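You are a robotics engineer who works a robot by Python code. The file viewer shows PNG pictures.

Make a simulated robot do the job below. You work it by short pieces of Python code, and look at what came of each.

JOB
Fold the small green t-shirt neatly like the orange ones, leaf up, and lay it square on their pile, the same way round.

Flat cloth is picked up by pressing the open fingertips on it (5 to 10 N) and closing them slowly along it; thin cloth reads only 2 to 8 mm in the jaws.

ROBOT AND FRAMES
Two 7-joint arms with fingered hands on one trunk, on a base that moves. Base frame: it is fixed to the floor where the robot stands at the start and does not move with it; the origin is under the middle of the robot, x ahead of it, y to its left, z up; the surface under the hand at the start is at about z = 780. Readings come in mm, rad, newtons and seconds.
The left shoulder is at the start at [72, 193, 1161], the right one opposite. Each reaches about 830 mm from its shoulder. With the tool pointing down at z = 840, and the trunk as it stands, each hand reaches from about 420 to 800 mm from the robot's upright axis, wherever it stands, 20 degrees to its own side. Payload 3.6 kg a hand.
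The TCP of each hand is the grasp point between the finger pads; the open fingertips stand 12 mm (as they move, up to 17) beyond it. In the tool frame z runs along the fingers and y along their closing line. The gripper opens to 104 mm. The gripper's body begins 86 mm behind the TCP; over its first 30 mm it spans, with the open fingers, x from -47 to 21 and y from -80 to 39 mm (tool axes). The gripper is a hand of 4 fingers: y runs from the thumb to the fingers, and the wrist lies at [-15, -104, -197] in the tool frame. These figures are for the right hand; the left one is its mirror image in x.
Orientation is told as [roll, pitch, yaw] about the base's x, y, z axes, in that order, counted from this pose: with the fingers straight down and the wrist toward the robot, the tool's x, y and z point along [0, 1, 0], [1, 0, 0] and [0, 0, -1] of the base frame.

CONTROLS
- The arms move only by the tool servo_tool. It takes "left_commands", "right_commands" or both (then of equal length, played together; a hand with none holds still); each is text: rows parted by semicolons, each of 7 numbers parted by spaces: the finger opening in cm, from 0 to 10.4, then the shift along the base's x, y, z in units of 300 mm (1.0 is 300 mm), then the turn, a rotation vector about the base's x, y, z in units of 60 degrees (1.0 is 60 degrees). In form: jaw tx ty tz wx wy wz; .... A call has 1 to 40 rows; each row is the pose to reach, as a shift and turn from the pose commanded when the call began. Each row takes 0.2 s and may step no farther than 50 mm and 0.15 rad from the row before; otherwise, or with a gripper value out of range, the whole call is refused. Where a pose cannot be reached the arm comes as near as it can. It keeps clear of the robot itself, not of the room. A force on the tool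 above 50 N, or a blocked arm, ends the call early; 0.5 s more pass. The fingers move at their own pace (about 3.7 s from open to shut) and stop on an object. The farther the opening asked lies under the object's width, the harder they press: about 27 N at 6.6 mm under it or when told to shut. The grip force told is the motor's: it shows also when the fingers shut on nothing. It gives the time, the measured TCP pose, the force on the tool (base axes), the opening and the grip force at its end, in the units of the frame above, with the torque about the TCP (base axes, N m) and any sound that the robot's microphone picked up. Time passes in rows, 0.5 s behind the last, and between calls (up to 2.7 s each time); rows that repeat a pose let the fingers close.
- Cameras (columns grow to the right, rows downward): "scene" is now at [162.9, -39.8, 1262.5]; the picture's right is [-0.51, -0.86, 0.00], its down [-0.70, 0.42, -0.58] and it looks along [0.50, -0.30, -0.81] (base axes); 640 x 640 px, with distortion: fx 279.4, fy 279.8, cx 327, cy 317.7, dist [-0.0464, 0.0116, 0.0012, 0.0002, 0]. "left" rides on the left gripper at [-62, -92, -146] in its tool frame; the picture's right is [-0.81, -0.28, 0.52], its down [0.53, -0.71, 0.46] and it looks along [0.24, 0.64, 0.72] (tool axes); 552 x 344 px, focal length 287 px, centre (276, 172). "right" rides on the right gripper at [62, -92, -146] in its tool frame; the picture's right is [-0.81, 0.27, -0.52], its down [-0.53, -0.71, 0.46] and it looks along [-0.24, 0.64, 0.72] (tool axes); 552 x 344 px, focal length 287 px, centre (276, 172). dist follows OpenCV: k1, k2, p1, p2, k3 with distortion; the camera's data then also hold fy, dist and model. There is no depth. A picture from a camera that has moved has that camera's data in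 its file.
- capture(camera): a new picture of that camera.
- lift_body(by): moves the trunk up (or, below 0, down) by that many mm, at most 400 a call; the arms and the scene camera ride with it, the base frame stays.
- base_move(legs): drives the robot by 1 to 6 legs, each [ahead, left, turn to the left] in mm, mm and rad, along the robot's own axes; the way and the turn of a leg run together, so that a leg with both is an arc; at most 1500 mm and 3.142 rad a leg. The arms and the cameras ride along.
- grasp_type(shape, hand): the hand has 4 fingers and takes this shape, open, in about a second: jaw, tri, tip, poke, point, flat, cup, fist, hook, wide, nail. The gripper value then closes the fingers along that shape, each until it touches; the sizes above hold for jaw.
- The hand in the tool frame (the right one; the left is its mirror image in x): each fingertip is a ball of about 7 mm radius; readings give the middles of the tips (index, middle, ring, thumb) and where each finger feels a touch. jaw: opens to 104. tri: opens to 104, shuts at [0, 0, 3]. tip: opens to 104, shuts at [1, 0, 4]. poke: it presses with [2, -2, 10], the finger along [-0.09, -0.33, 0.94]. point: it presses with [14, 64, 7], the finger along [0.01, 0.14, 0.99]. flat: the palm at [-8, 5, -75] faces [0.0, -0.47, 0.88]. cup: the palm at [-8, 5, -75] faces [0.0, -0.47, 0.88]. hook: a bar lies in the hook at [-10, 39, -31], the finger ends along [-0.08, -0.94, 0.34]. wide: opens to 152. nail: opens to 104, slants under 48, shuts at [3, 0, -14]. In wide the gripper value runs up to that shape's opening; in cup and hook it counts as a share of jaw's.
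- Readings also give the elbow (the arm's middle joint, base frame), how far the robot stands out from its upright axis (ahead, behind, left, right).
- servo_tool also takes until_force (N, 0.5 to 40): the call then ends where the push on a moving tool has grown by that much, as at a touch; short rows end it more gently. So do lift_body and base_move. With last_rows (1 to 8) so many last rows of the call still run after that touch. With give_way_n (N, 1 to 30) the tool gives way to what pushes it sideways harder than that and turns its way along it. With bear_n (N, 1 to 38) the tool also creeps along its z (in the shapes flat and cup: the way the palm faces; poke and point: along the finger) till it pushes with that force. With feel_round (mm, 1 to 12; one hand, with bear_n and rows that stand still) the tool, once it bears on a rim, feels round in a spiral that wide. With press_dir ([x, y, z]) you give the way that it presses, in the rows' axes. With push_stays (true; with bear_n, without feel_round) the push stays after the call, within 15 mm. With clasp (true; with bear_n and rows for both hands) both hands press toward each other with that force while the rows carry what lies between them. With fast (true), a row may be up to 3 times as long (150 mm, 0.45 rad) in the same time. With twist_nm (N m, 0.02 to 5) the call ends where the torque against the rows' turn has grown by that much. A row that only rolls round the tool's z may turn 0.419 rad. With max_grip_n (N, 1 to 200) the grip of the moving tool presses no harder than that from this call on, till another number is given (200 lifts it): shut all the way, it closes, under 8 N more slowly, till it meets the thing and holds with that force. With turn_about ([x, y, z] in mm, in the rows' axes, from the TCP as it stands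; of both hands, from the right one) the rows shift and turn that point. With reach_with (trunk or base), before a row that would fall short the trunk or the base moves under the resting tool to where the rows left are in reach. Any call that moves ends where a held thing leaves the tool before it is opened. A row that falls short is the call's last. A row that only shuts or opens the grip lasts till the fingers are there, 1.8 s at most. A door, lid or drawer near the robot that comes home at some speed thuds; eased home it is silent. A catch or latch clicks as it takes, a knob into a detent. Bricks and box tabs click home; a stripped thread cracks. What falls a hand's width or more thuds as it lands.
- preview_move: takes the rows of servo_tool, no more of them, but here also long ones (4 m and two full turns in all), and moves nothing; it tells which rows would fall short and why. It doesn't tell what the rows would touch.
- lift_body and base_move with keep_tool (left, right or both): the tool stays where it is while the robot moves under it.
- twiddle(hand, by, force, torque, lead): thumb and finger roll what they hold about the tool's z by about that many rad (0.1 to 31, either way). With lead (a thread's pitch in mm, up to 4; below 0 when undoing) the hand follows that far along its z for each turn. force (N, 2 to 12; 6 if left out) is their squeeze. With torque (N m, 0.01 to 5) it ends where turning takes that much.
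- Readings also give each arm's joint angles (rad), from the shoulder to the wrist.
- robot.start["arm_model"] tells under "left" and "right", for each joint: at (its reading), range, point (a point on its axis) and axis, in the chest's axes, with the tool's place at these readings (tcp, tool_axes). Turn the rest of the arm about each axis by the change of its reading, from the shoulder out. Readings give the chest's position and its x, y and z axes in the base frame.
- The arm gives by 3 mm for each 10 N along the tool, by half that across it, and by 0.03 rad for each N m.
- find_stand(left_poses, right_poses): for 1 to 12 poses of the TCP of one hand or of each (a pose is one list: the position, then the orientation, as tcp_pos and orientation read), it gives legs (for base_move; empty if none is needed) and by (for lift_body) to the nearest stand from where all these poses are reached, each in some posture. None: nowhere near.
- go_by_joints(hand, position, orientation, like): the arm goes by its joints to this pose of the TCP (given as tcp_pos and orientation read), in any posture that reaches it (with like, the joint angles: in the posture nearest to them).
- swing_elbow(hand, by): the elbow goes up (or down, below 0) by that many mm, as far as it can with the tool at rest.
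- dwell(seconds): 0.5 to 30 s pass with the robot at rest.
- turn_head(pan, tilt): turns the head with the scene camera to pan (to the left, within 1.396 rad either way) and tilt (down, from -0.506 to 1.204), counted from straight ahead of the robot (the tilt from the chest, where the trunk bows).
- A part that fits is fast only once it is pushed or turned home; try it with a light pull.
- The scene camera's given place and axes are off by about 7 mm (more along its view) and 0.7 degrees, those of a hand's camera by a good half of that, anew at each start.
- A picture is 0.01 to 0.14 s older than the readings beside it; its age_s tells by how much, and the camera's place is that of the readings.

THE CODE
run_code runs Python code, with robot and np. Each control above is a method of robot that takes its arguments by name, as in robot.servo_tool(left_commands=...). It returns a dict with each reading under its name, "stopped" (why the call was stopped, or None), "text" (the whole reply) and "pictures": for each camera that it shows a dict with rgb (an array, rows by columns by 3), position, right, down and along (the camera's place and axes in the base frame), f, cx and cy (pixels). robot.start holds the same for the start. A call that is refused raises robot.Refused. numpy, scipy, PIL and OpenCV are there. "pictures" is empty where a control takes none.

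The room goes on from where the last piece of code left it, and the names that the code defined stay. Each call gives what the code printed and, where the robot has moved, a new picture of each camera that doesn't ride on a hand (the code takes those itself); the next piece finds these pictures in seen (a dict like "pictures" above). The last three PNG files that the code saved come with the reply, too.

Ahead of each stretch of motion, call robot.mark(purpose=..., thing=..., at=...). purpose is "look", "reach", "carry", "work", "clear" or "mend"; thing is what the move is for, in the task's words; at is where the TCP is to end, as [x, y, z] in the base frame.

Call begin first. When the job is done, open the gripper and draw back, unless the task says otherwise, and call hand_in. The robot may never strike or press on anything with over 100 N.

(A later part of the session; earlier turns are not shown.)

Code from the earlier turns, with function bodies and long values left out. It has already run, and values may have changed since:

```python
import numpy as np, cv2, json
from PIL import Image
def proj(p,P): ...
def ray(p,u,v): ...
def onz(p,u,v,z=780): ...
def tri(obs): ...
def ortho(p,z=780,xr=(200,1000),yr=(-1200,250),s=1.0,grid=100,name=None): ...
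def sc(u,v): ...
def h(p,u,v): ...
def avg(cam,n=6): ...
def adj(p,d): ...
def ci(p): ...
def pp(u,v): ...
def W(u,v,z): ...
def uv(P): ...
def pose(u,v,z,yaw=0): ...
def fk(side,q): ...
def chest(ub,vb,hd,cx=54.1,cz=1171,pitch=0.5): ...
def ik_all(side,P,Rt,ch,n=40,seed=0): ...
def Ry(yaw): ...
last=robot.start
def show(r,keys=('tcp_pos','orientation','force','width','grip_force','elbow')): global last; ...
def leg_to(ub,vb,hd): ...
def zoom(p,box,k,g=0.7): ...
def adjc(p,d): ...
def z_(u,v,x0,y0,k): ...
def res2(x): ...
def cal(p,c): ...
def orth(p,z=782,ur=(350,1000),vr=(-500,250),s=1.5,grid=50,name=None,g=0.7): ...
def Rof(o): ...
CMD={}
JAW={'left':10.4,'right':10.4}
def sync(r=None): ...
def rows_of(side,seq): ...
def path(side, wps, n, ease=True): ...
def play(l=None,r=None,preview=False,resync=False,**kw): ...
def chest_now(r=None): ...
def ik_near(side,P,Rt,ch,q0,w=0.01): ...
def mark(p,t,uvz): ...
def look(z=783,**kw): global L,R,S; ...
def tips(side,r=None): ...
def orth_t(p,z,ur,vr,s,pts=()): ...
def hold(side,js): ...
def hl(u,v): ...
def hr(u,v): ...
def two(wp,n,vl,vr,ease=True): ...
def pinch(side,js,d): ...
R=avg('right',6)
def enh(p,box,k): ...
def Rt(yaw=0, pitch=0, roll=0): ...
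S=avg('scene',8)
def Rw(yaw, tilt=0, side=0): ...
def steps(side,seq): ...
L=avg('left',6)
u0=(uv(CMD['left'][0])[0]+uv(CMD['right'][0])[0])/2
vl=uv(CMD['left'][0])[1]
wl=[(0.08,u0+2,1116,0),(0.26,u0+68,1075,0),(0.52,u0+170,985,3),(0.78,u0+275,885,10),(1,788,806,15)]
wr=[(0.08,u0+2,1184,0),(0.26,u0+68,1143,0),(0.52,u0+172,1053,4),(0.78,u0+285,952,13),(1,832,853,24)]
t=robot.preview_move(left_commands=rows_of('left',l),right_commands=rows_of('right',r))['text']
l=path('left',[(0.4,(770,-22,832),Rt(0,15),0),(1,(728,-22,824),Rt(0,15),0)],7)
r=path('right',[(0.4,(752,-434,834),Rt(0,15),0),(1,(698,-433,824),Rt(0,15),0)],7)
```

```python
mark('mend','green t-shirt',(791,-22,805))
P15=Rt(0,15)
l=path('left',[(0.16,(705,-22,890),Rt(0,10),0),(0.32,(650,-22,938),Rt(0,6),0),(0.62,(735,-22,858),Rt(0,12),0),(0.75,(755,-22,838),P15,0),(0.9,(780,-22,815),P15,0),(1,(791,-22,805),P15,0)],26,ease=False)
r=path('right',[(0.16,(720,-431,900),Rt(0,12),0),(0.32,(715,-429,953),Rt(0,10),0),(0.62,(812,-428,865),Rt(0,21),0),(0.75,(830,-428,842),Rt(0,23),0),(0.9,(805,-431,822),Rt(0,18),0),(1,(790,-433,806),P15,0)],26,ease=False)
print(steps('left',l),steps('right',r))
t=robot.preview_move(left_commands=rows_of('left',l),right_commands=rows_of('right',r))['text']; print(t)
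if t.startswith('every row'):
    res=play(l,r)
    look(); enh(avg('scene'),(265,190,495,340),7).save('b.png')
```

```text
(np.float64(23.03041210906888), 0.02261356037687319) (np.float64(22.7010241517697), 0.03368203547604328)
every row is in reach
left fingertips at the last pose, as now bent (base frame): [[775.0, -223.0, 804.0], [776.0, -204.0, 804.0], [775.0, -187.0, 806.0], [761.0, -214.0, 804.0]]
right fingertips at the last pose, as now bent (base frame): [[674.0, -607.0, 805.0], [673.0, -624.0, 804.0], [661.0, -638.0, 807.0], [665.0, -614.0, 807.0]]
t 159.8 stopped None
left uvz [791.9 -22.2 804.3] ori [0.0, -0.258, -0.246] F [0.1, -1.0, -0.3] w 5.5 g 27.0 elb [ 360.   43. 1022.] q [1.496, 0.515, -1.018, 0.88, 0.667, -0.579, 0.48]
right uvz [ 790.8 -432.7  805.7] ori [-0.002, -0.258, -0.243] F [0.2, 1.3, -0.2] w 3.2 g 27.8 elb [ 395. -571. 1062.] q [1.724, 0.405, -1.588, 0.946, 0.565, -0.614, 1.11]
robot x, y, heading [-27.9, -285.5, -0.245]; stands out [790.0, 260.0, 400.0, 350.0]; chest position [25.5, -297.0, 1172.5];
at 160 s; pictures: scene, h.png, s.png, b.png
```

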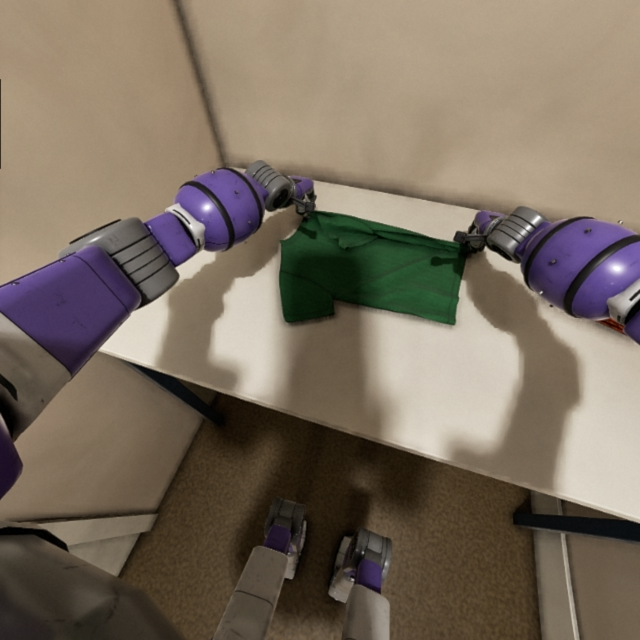

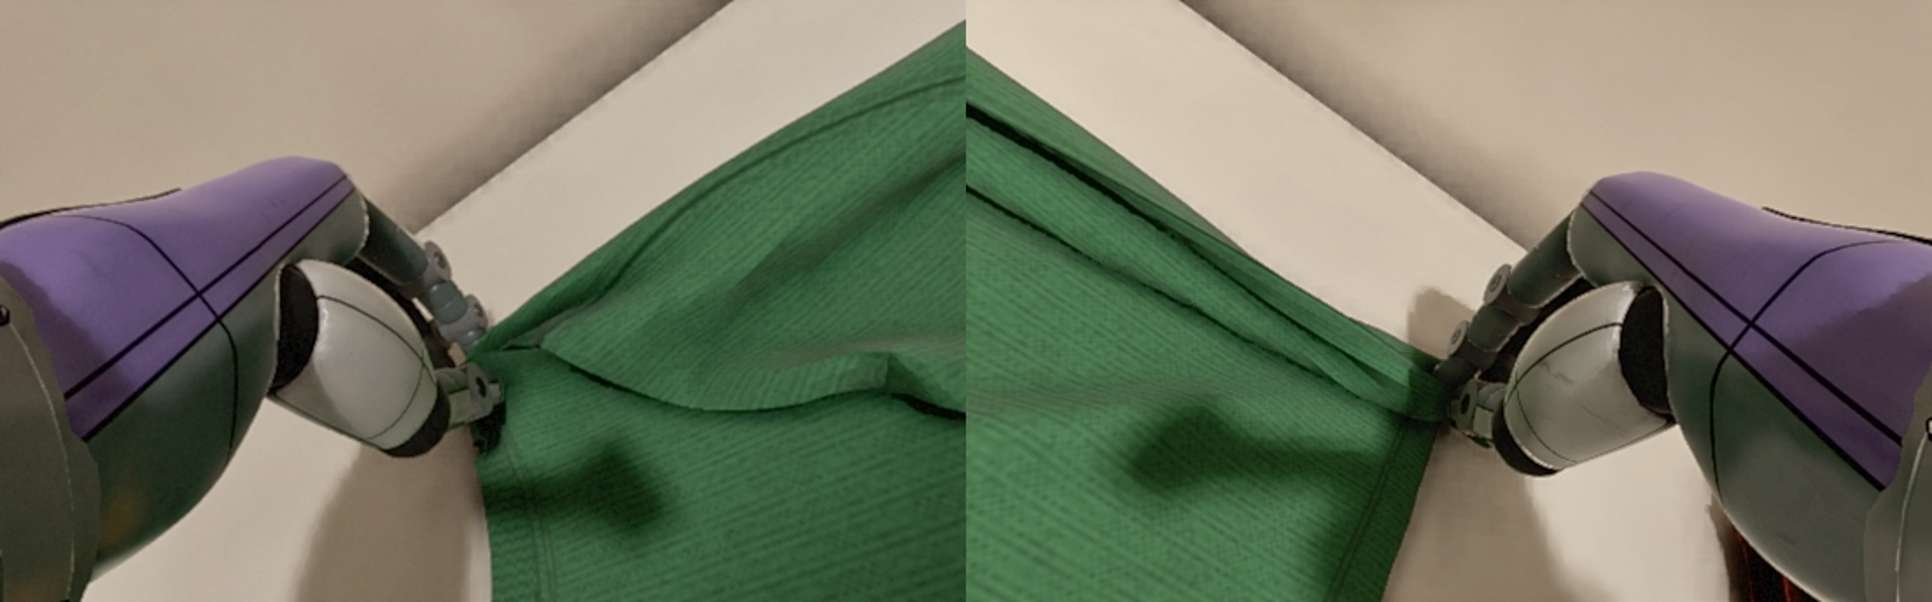

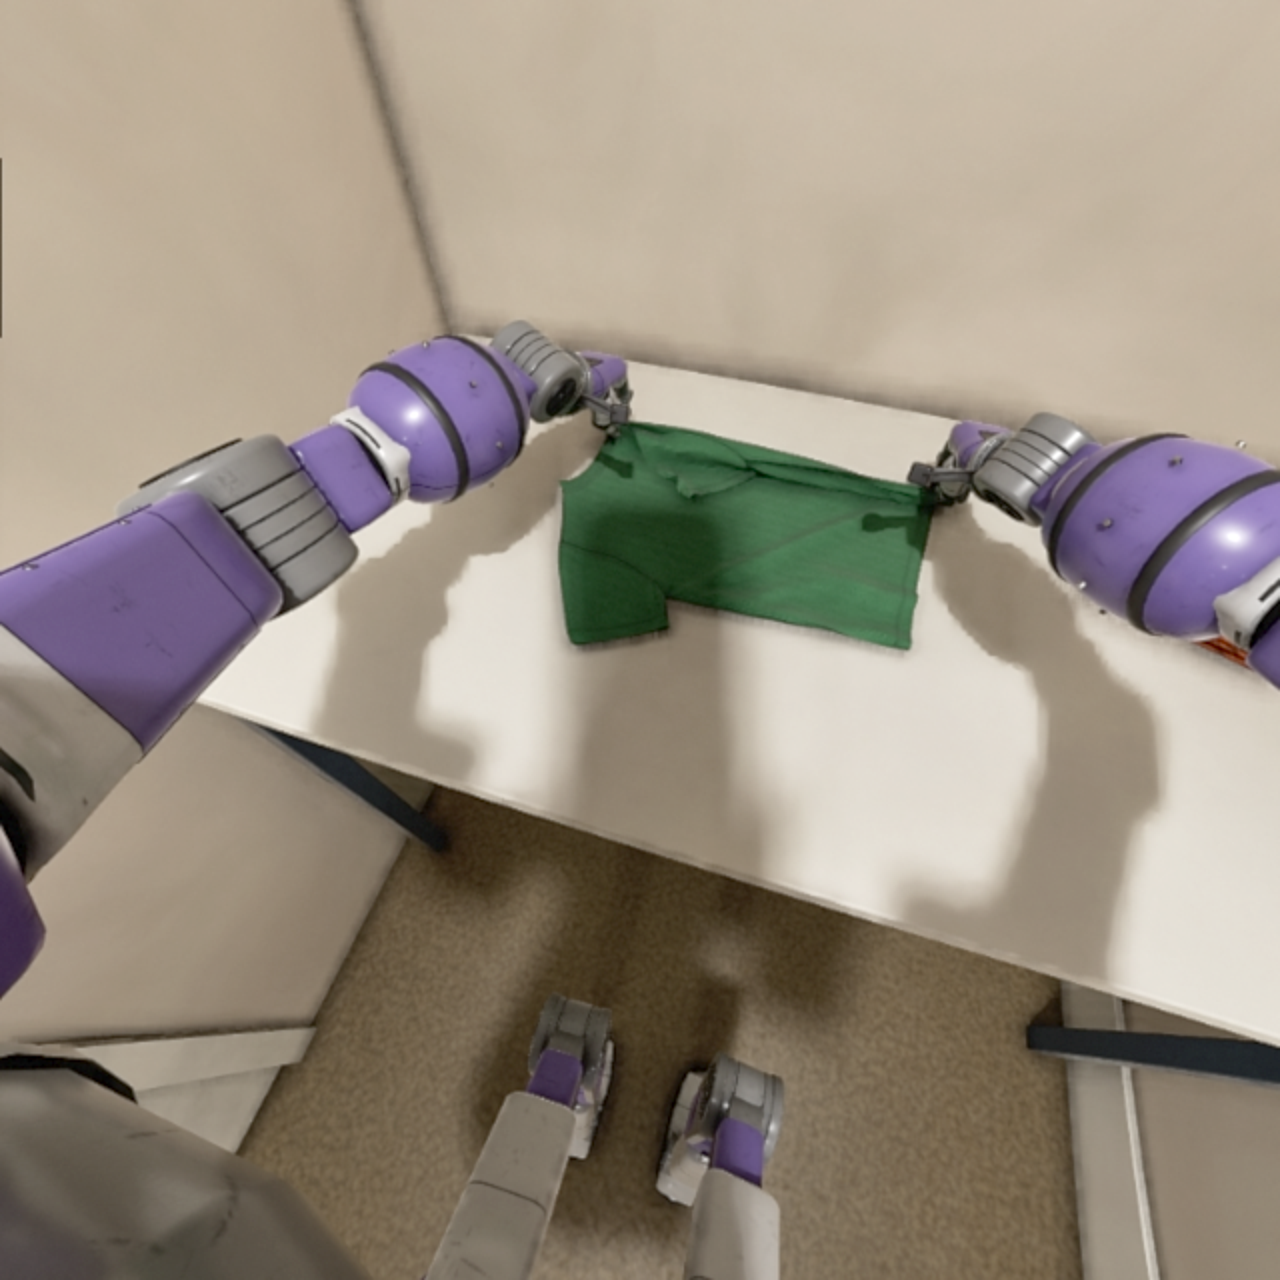

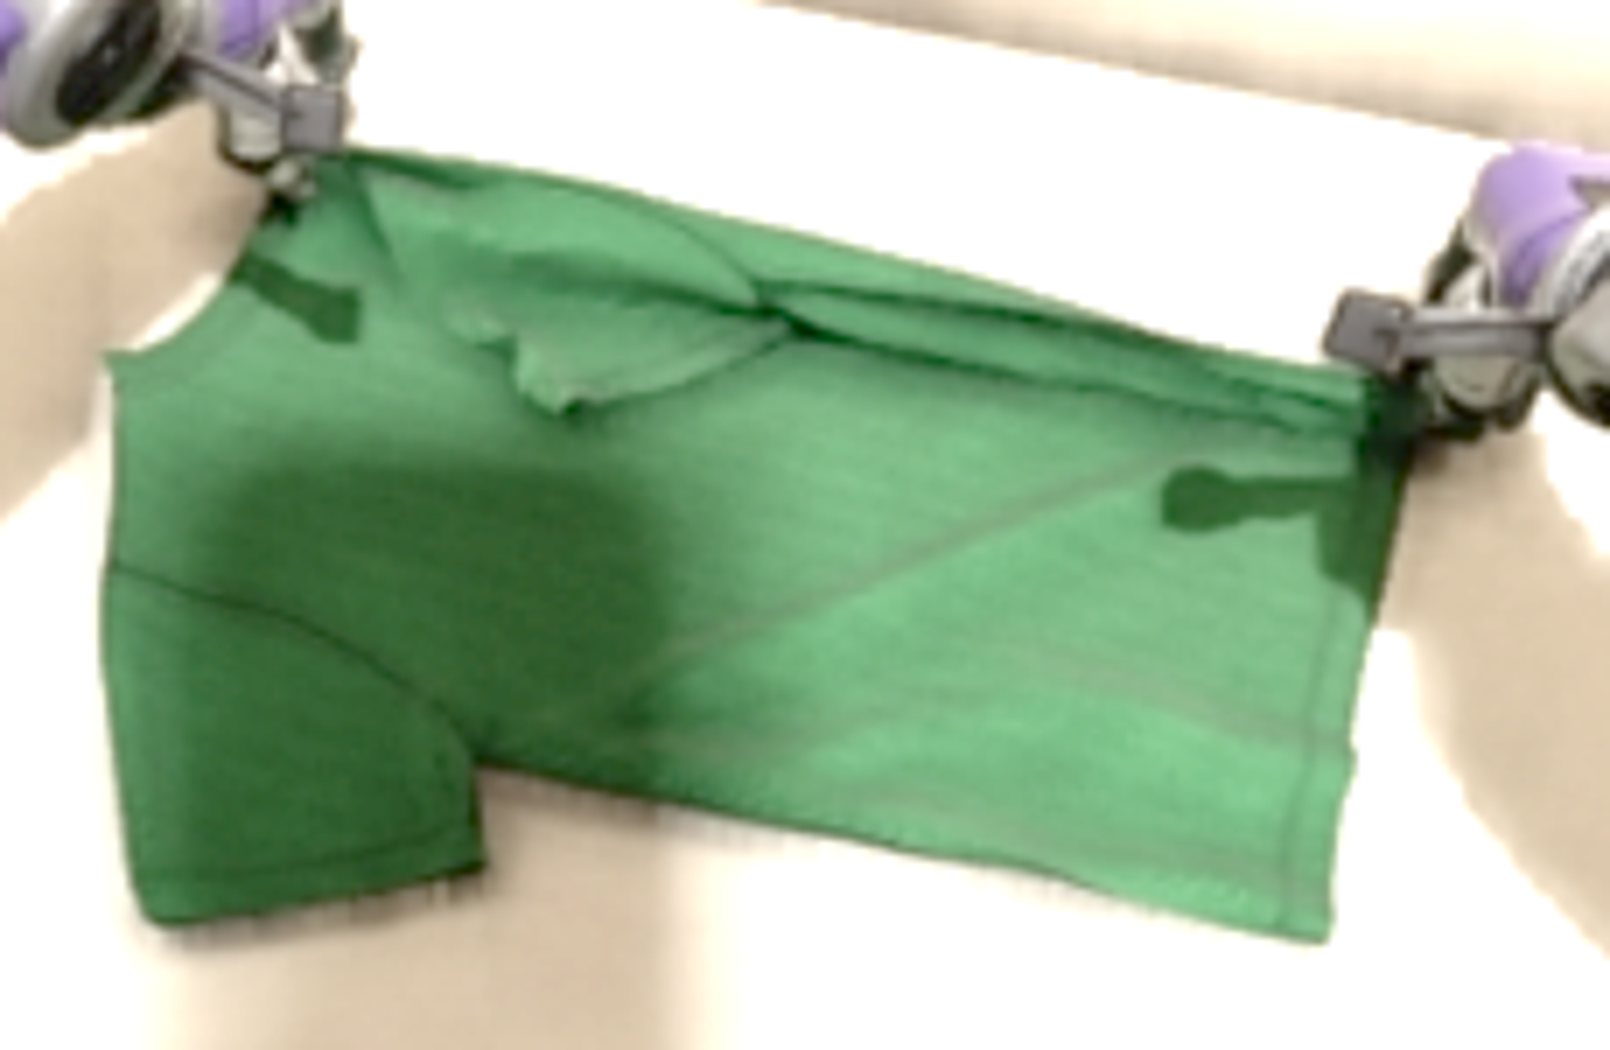

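```python
mark('clear','green t-shirt',(800,-24,845))
l=path('left',[(0.6,(803,-26,804),P15,2.8),(1,(808,-26,845),Rt(0,14),4.0)],9,ease=False)
r=path('right',[(0.6,(782,-429,806),P15,2.8),(1,(778,-429,845),Rt(0,14),4.0)],9,ease=False)
res=play(l,r)
mark('reach','green t-shirt',(520,-85,850))
l=path('left',[(0.3,(745,-35,880),Rt(0,10),4.2),(1,(530,-80,860),Ry(0),4.2)],11)
r=path('right',[(0.3,(735,-422,880),Rt(0,10),4.2),(1,(590,-400,860),Ry(0),4.2)],11)
res=play(l,r)
look(); orth(cal(S,'scene'),792,ur=(400,950),vr=(-540,100),s=2,name='b.png')
```

```text
t 162.0 stopped None
left uvz [808.5 -25.6 845.1] ori [0.005, -0.244, -0.243] F [-0.5, -0.5, 0.1] w 38.3 g 0.0 elb [ 376.   34. 1043.] q [1.585, 0.485, -1.005, 0.84, 0.724, -0.663, 0.41]
right uvz [ 778.7 -428.7  844.7] ori [0.002, -0.241, -0.244] F [0.3, 0.1, -0.4] w 38.3 g 0.0 elb [ 392. -593. 1080.] q [1.777, 0.48, -1.557, 1.122, 0.609, -0.745, 1.086]
robot x, y, heading [-28.0, -285.5, -0.245]; stands out [820.0, 260.0, 390.0, 380.0]; chest position [25.5, -297.1, 1172.4]; 
t 165.0 stopped None
left uvz [530.8 -80.2 859.7] ori [-0.002, -0.003, -0.246] F [-0.4, -0.4, 0.0] w 40.6 g 0.1 elb [ 250.  166. 1046.] q [1.274, 1.037, -1.021, 2.176, 0.613, -1.309, 1.066]
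right uvz [ 590.9 -400.3  859.8] ori [0.003, 0.002, -0.244] F [0.0, -0.2, -0.4] w 40.6 g 0.1 elb [ 353. -668. 1102.] q [1.819, 0.757, -1.606, 1.92, 0.7, -1.234, 1.335]
robot x, y, heading [-27.9, -285.6, -0.245]; stands out [610.0, 260.0, 520.0, 450.0]; chest position [25.6, -297.2, 1173.0];
at 165 s; pictures: scene, h.png, s.png, b.png
```

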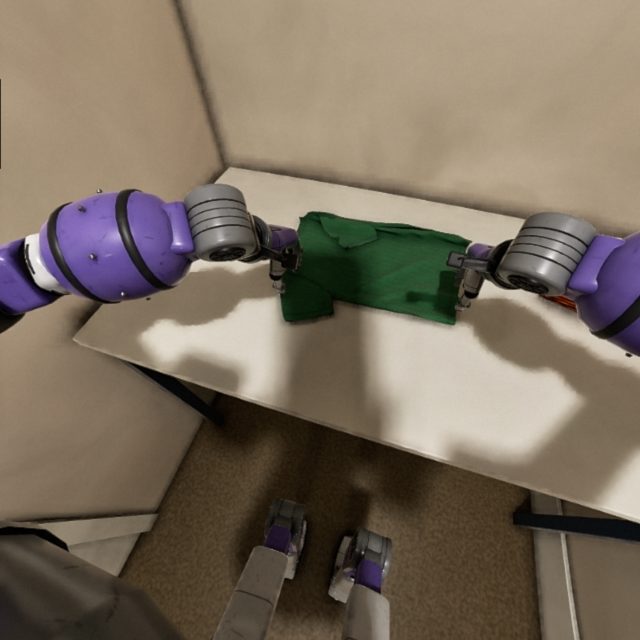

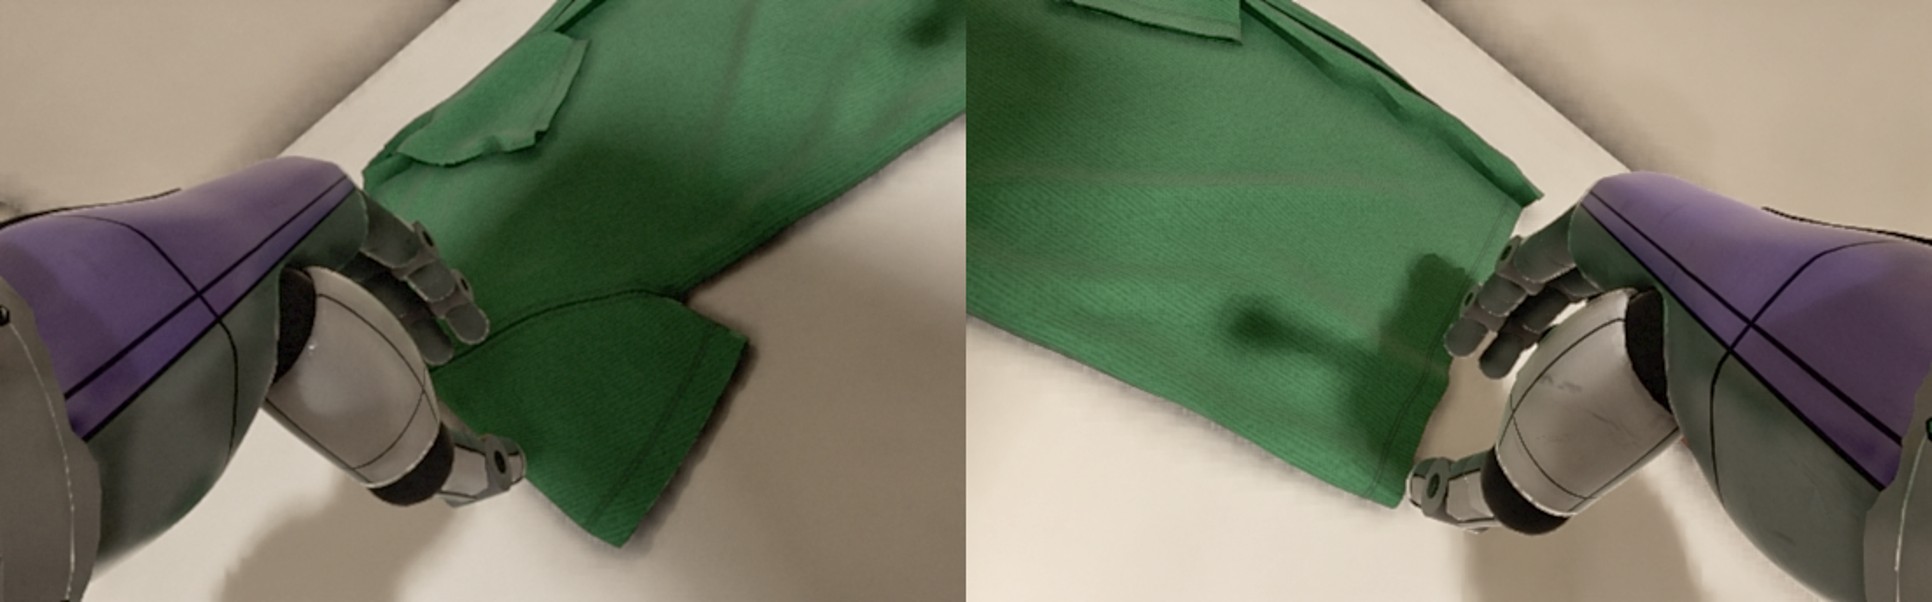

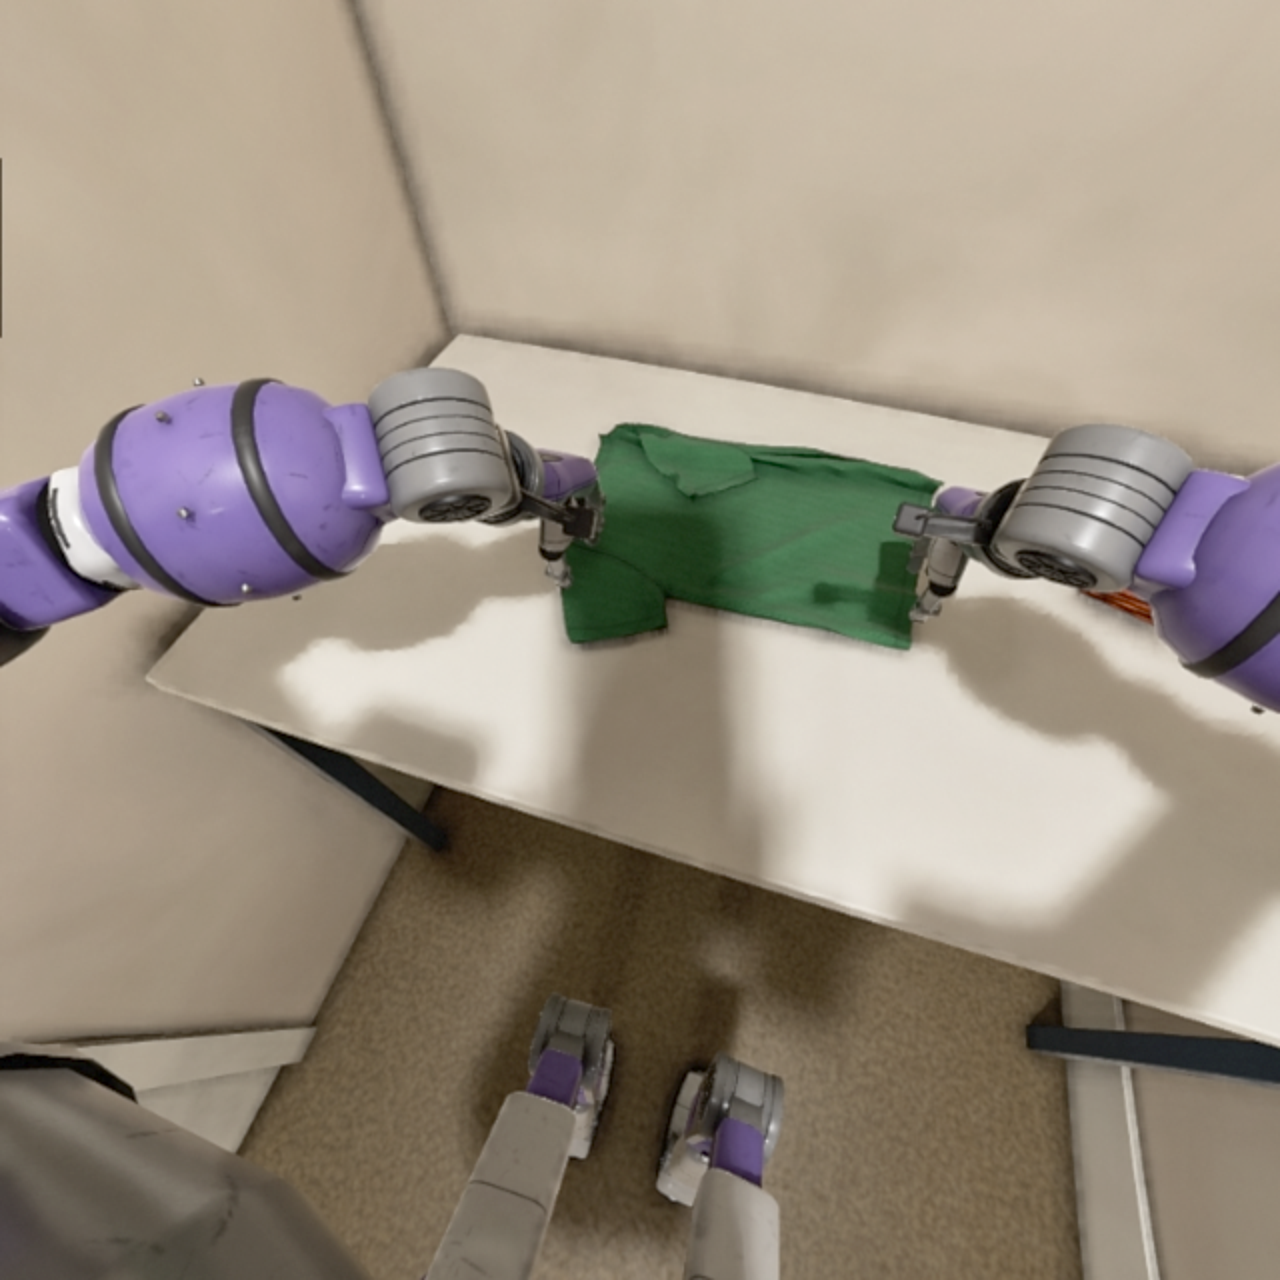

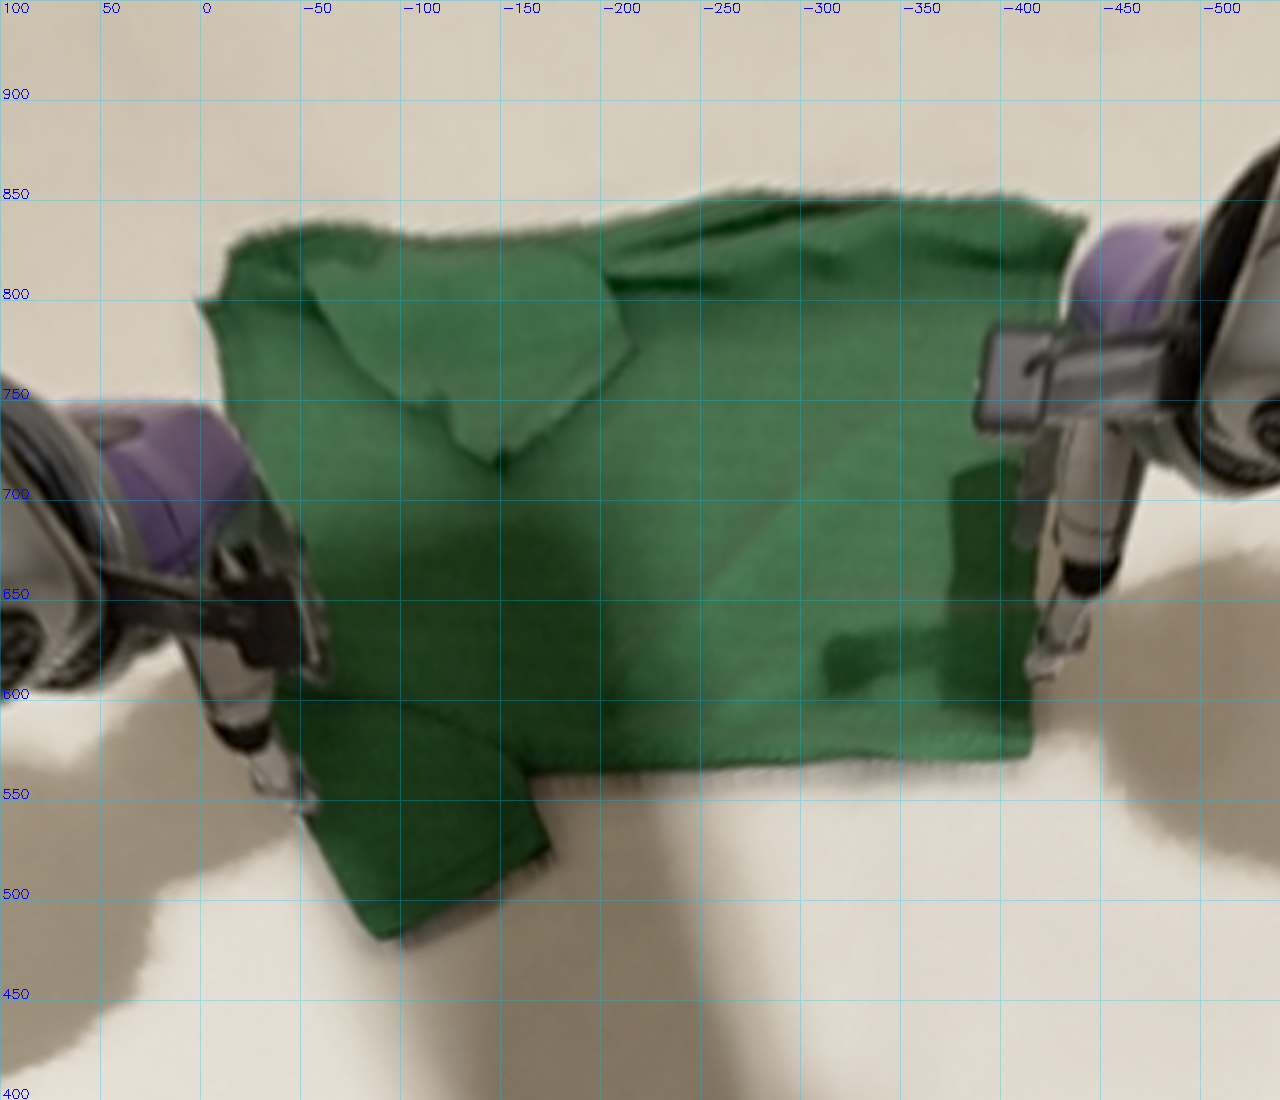

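```python
import time
look()
```

```text
at 165 s; pictures: h.png, s.png
```

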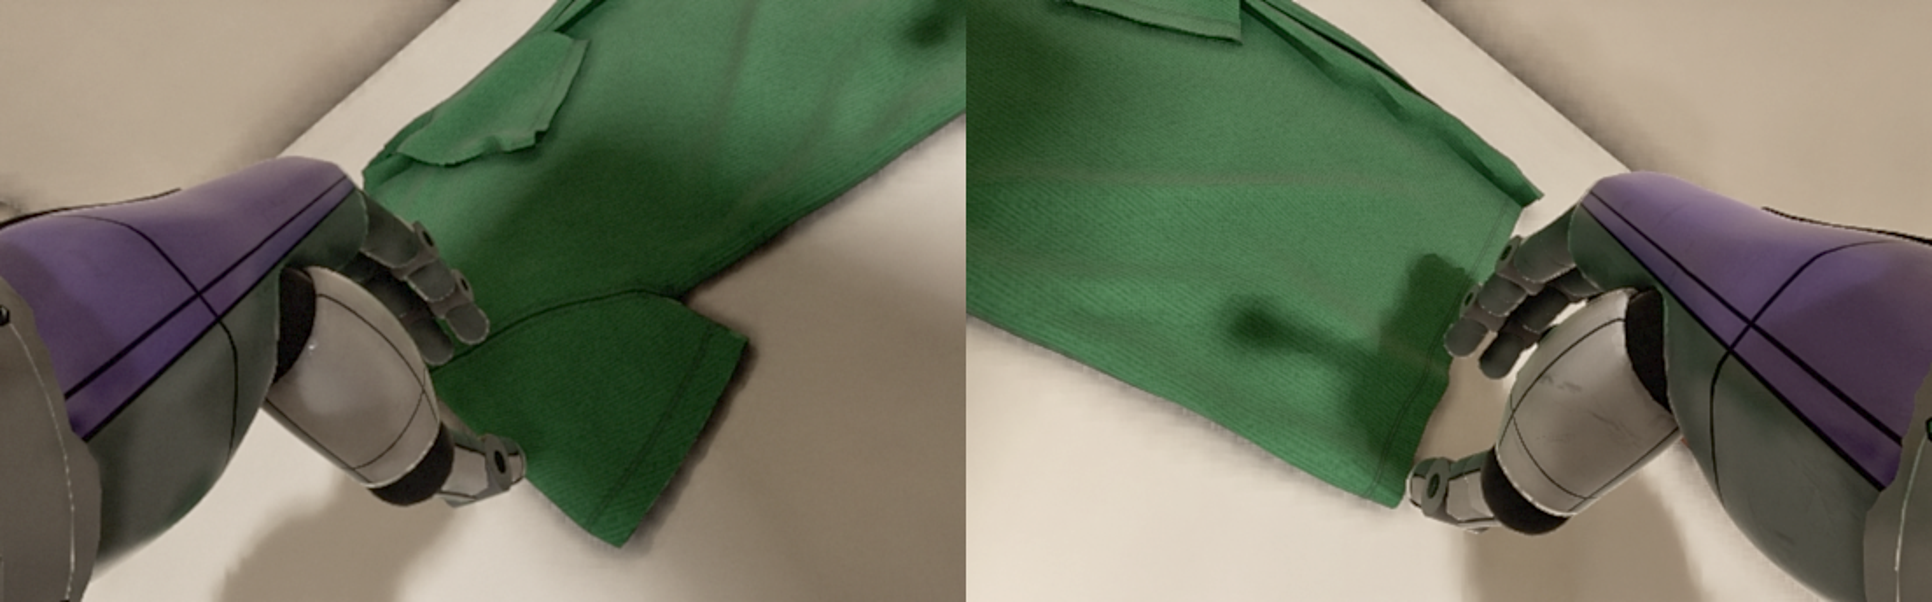

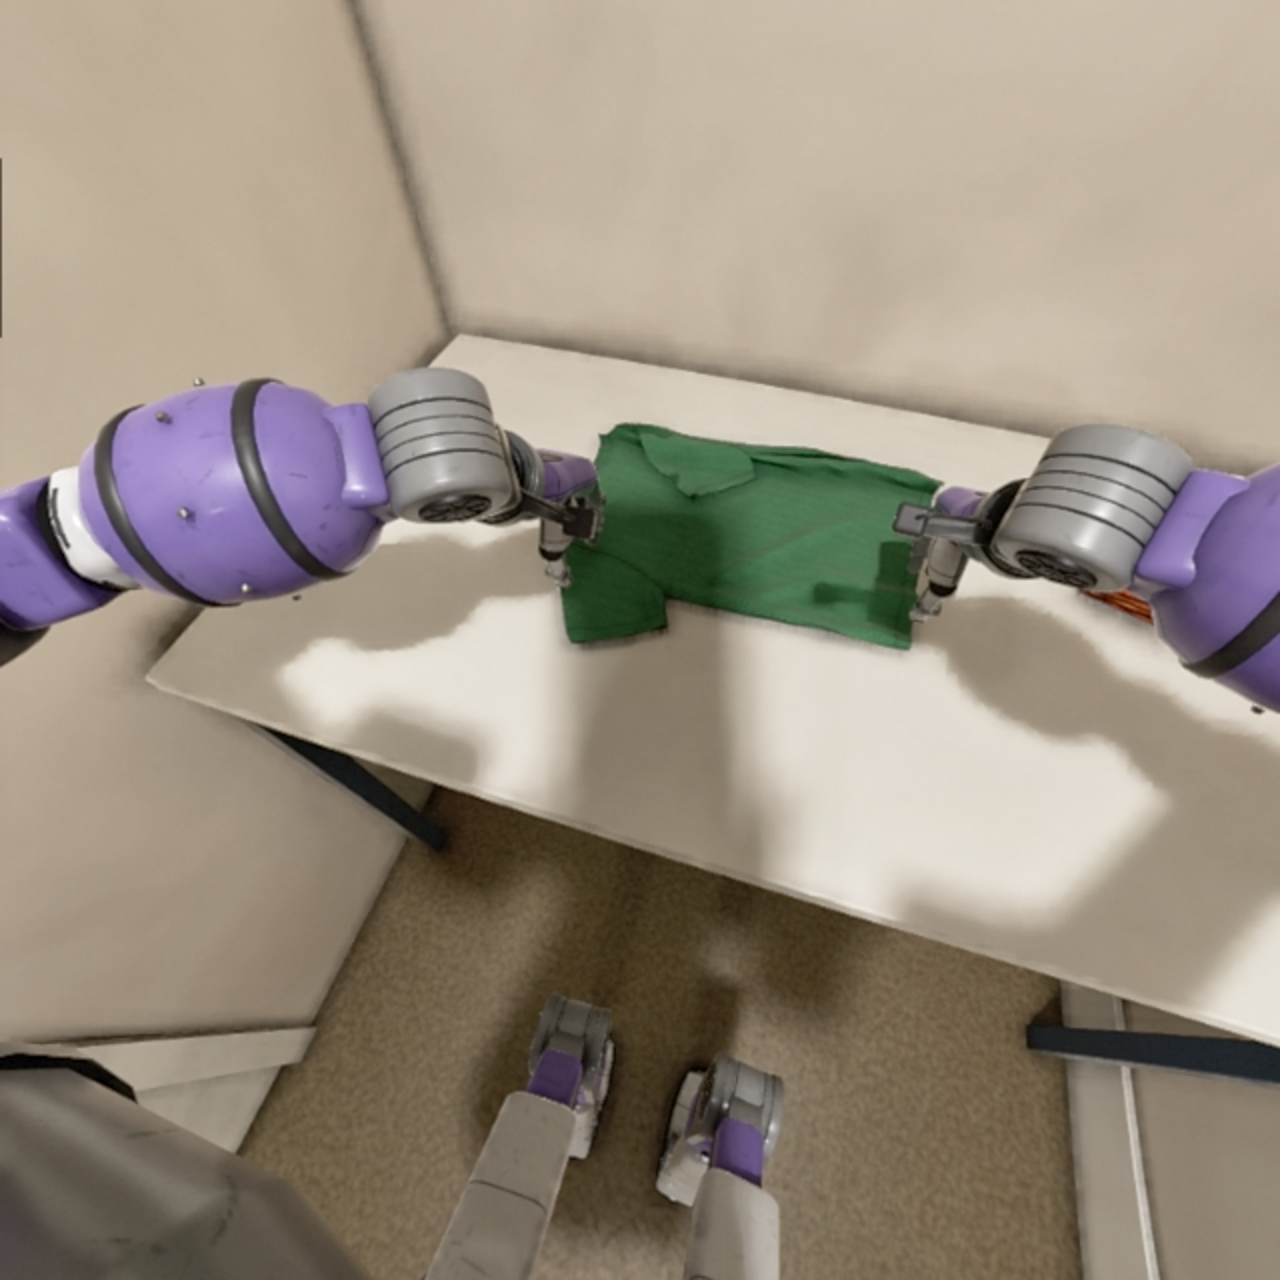

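```python
a=orth(cal(S,'scene'),786,(450,920),(-500,80),2,name='a.png')
b=orth(cal(L,'left'),786,(450,920),(-500,80),2,name='b.png')
c=orth(cal(R,'right'),786,(450,920),(-500,80),2,name='c.png')
show(last); print(tips('left'),tips('right'))
```

```text
t 165.0 stopped None
left uvz [530.8 -80.2 859.7] ori [-0.002, -0.003, -0.246] F [-0.4, -0.4, 0.0] w 40.6 g 0.1 elb [ 250.  166. 1046.] q [1.274, 1.037, -1.021, 2.176, 0.613, -1.309, 1.066]
right uvz [ 590.9 -400.3  859.8] ori [0.003, 0.002, -0.244] F [0.0, -0.2, -0.4] w 40.6 g 0.1 elb [ 353. -668. 1102.] q [1.819, 0.757, -1.606, 1.92, 0.7, -1.234, 1.335]
robot x, y, heading [-27.9, -285.6, -0.245]; stands out [610.0, 260.0, 520.0, 450.0]; chest position [25.6, -297.2, 1173.0]; 
[[558.379 -86.391 855.095]
 [559.536 -69.393 855.964]
 [558.977 -54.083 860.032]
 [502.097 -79.891 856.514]] [[ 619.222 -394.445  856.461]
 [ 618.496 -410.942  855.813]
 [ 618.878 -427.552  858.962]
 [ 562.113 -400.058  856.158]]
at 165 s; pictures: a.png, b.png, c.png
```

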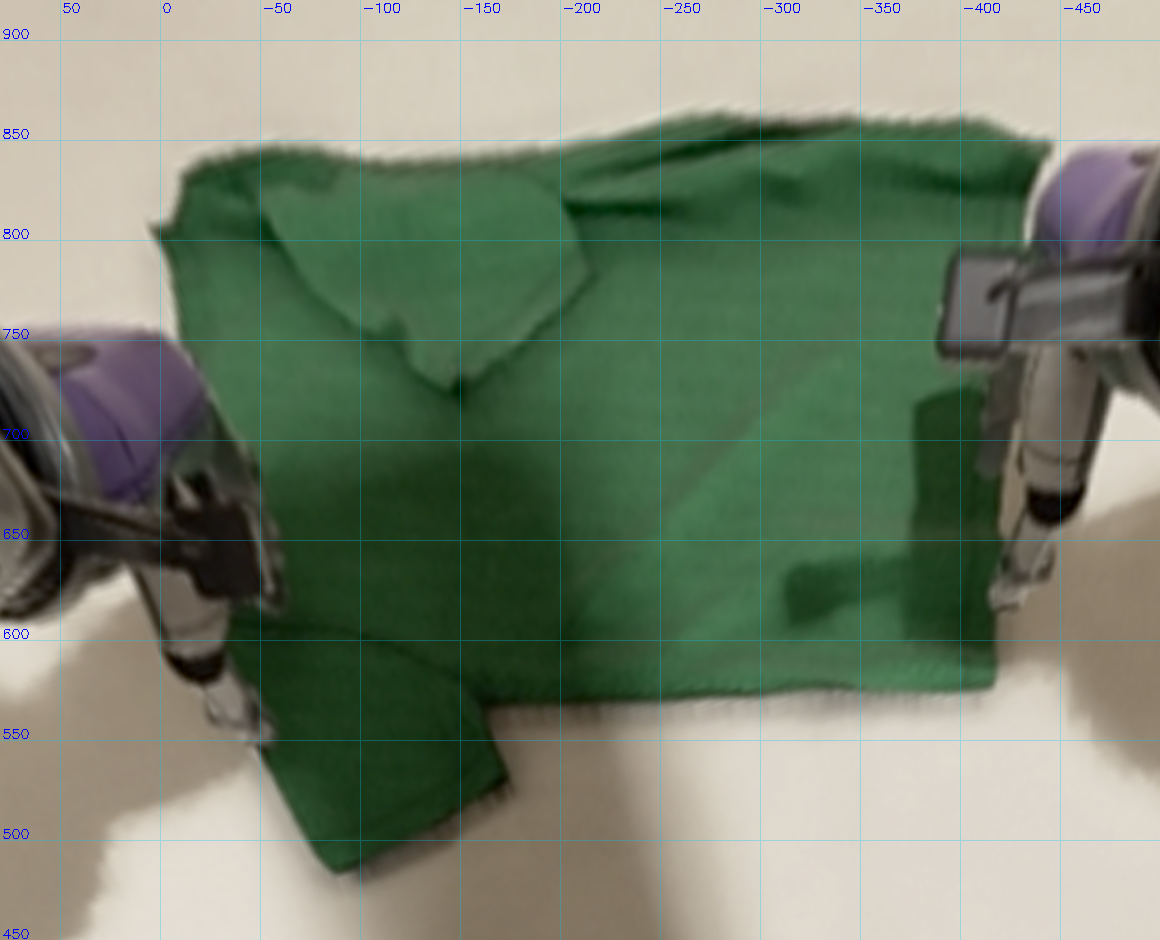

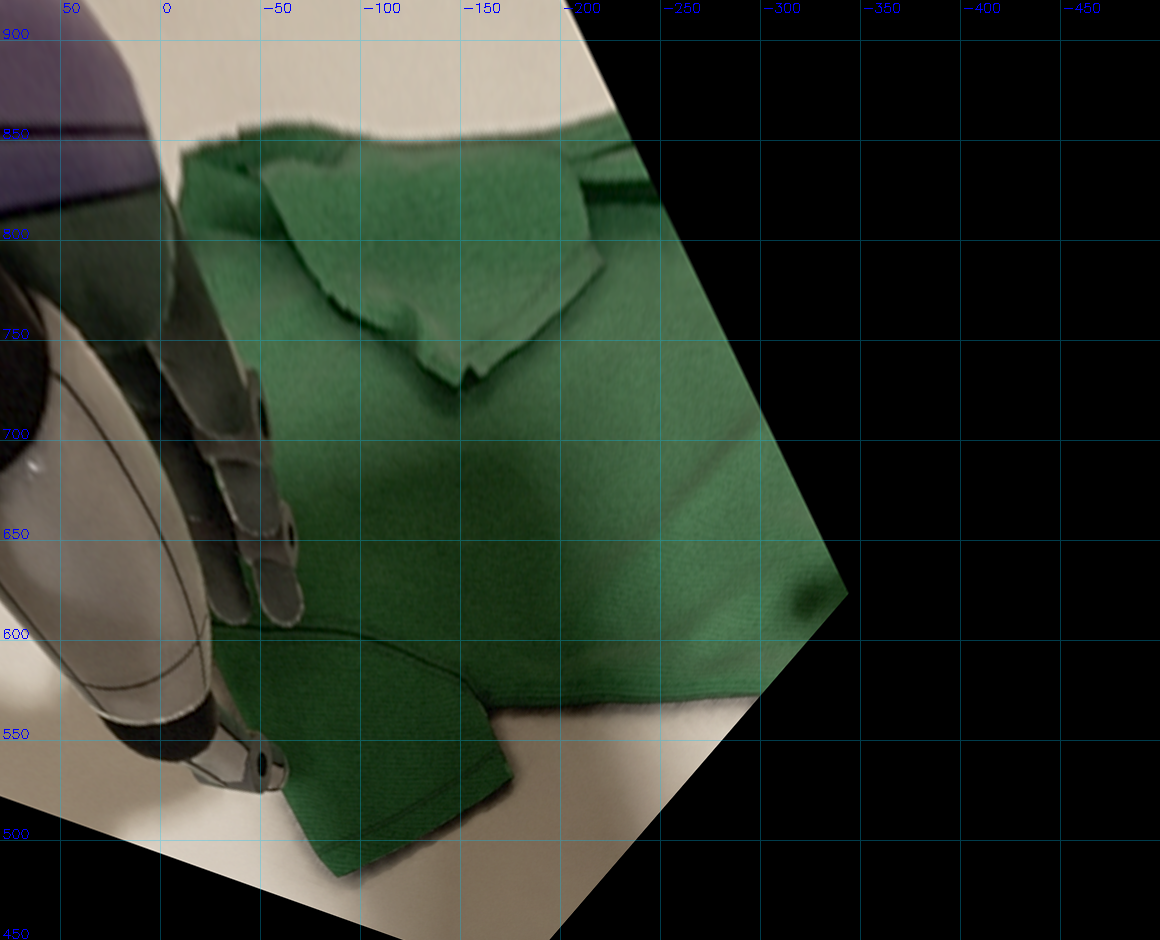

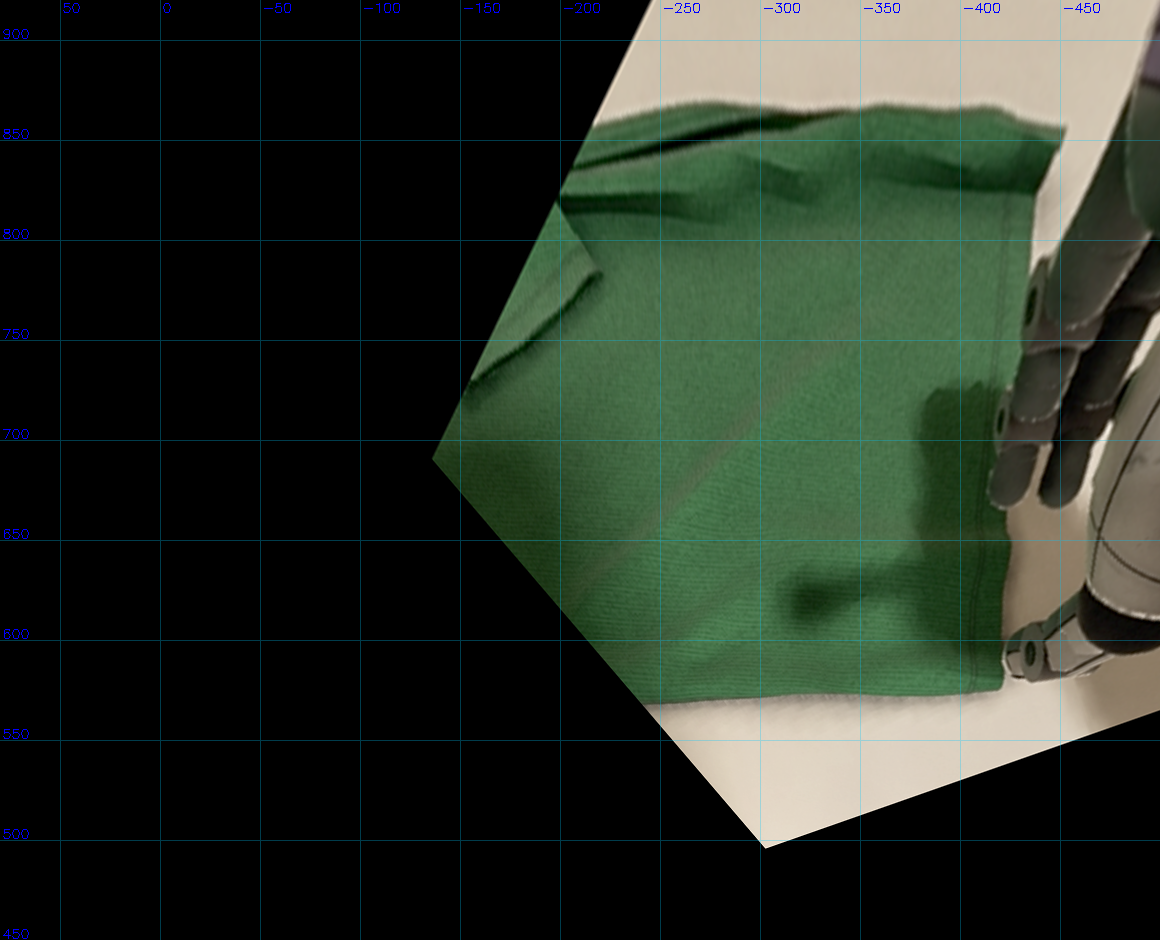

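```python
print(CMD['left'][0],uv(CMD['left'][0]),uv(CMD['right'][0]),JAW)
for pit in (0,8):
    l=path('left',[(0.3,(514,-86,803),Ry(25),4.2),(0.65,(650,-76,900),Ry(0),4.2),(1,(775,-78,808),Rt(-22,pit),4.2)],24)
    r=path('right',[(0.3,(593,-400,803),Ry(0),4.2),(0.65,(655,-410,842),Ry(0),4.2),(1,(740,-410,800),Ry(0),4.2)],24)
    play(l,r,preview=True)
print(uv(S['position']),uv(L['position']),uv(R['position']))
```

```text
[ 495.281 -204.931  860.   ] [530. -80. 860.] [ 590. -400.  860.] {'left': 4.2, 'right': 4.2}
every row is in reach
left fingertips at the last pose, as now bent (base frame): [[754.0, -284.0, 804.0], [764.0, -270.0, 804.0], [773.0, -257.0, 808.0], [712.0, -246.0, 805.0]]
right fingertips at the last pose, as now bent (base frame): [[650.0, -577.0, 795.0], [646.0, -593.0, 795.0], [642.0, -609.0, 798.0], [593.0, -569.0, 797.0]]
every row is in reach
left fingertips at the last pose, as now bent (base frame): [[754.0, -284.0, 808.0], [764.0, -270.0, 808.0], [773.0, -257.0, 812.0], [713.0, -246.0, 801.0]]
right fingertips at the last pose, as now bent (base frame): [[650.0, -577.0, 795.0], [646.0, -593.0, 795.0], [642.0, -609.0, 798.0], [593.0, -569.0, 797.0]]
[ 209.489 -260.517 1261.1  ] [ 439.294 -142.17  1005.9  ] [ 499.906 -337.634 1006.4  ]
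at 165 s; pictures: scene
```

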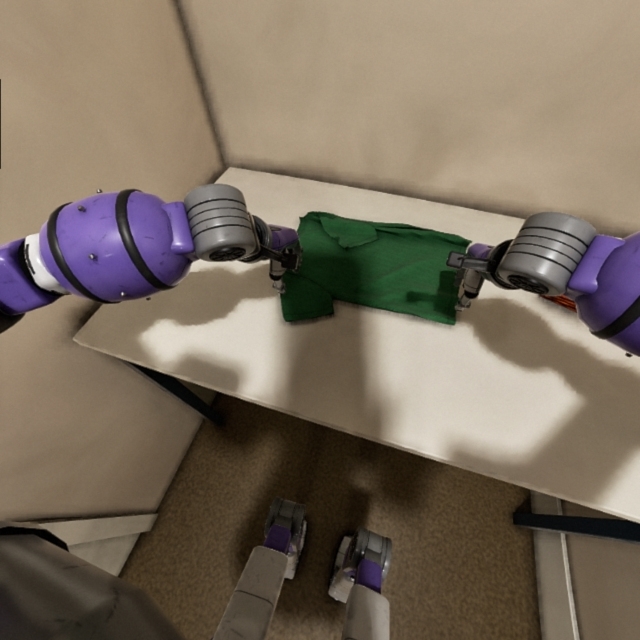

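```python
mark('reach','green t-shirt (near sleeve and hem corner)',(514,-86,801))
l=path('left',[(0.6,(516,-85,822),Ry(20),4.2),(1,(514,-86,801),Ry(25),4.2)],6)
r=path('right',[(0.6,(592,-400,822),Ry(0),4.2),(1,(593,-401,801),Ry(0),4.2)],6)
print(steps('left',l),steps('right',r))
play(l,r); look()
a=orth_t(cal(L,'left'),786,(450,650),(-200,20),3,tips('left')); b=orth_t(cal(R,'right'),786,(520,720),(-480,-260),3,tips('right'))
Image.fromarray(np.hstack([a,b])).save('a.png')
```

```text
(np.float64(13.937933632702082), 0.12059358625366784) (np.float64(13.191746104045476), 3.4495163840069052e-18)
t 166.6 stopped None
left uvz [514.6 -86.4 800.1] ori [-0.002, -0.002, 0.192] F [-0.5, -0.2, 0.2] w 40.6 g 0.1 elb [262. 131. 996.] q [1.166, 0.862, -1.094, 2.128, 0.321, -1.599, 1.511]
right uvz [ 594.  -400.9  800.3] ori [0.002, 0.004, -0.244] F [0.1, 0.0, -0.3] w 40.6 g 0.1 elb [ 352. -659. 1074.] q [1.721, 0.719, -1.656, 1.819, 0.583, -1.133, 1.375]
robot x, y, heading [-27.9, -285.5, -0.245]; stands out [620.0, 260.0, 480.0, 440.0]; chest position [25.6, -297.2, 1172.4];
at 167 s; pictures: scene, h.png, s.png, a.png
```

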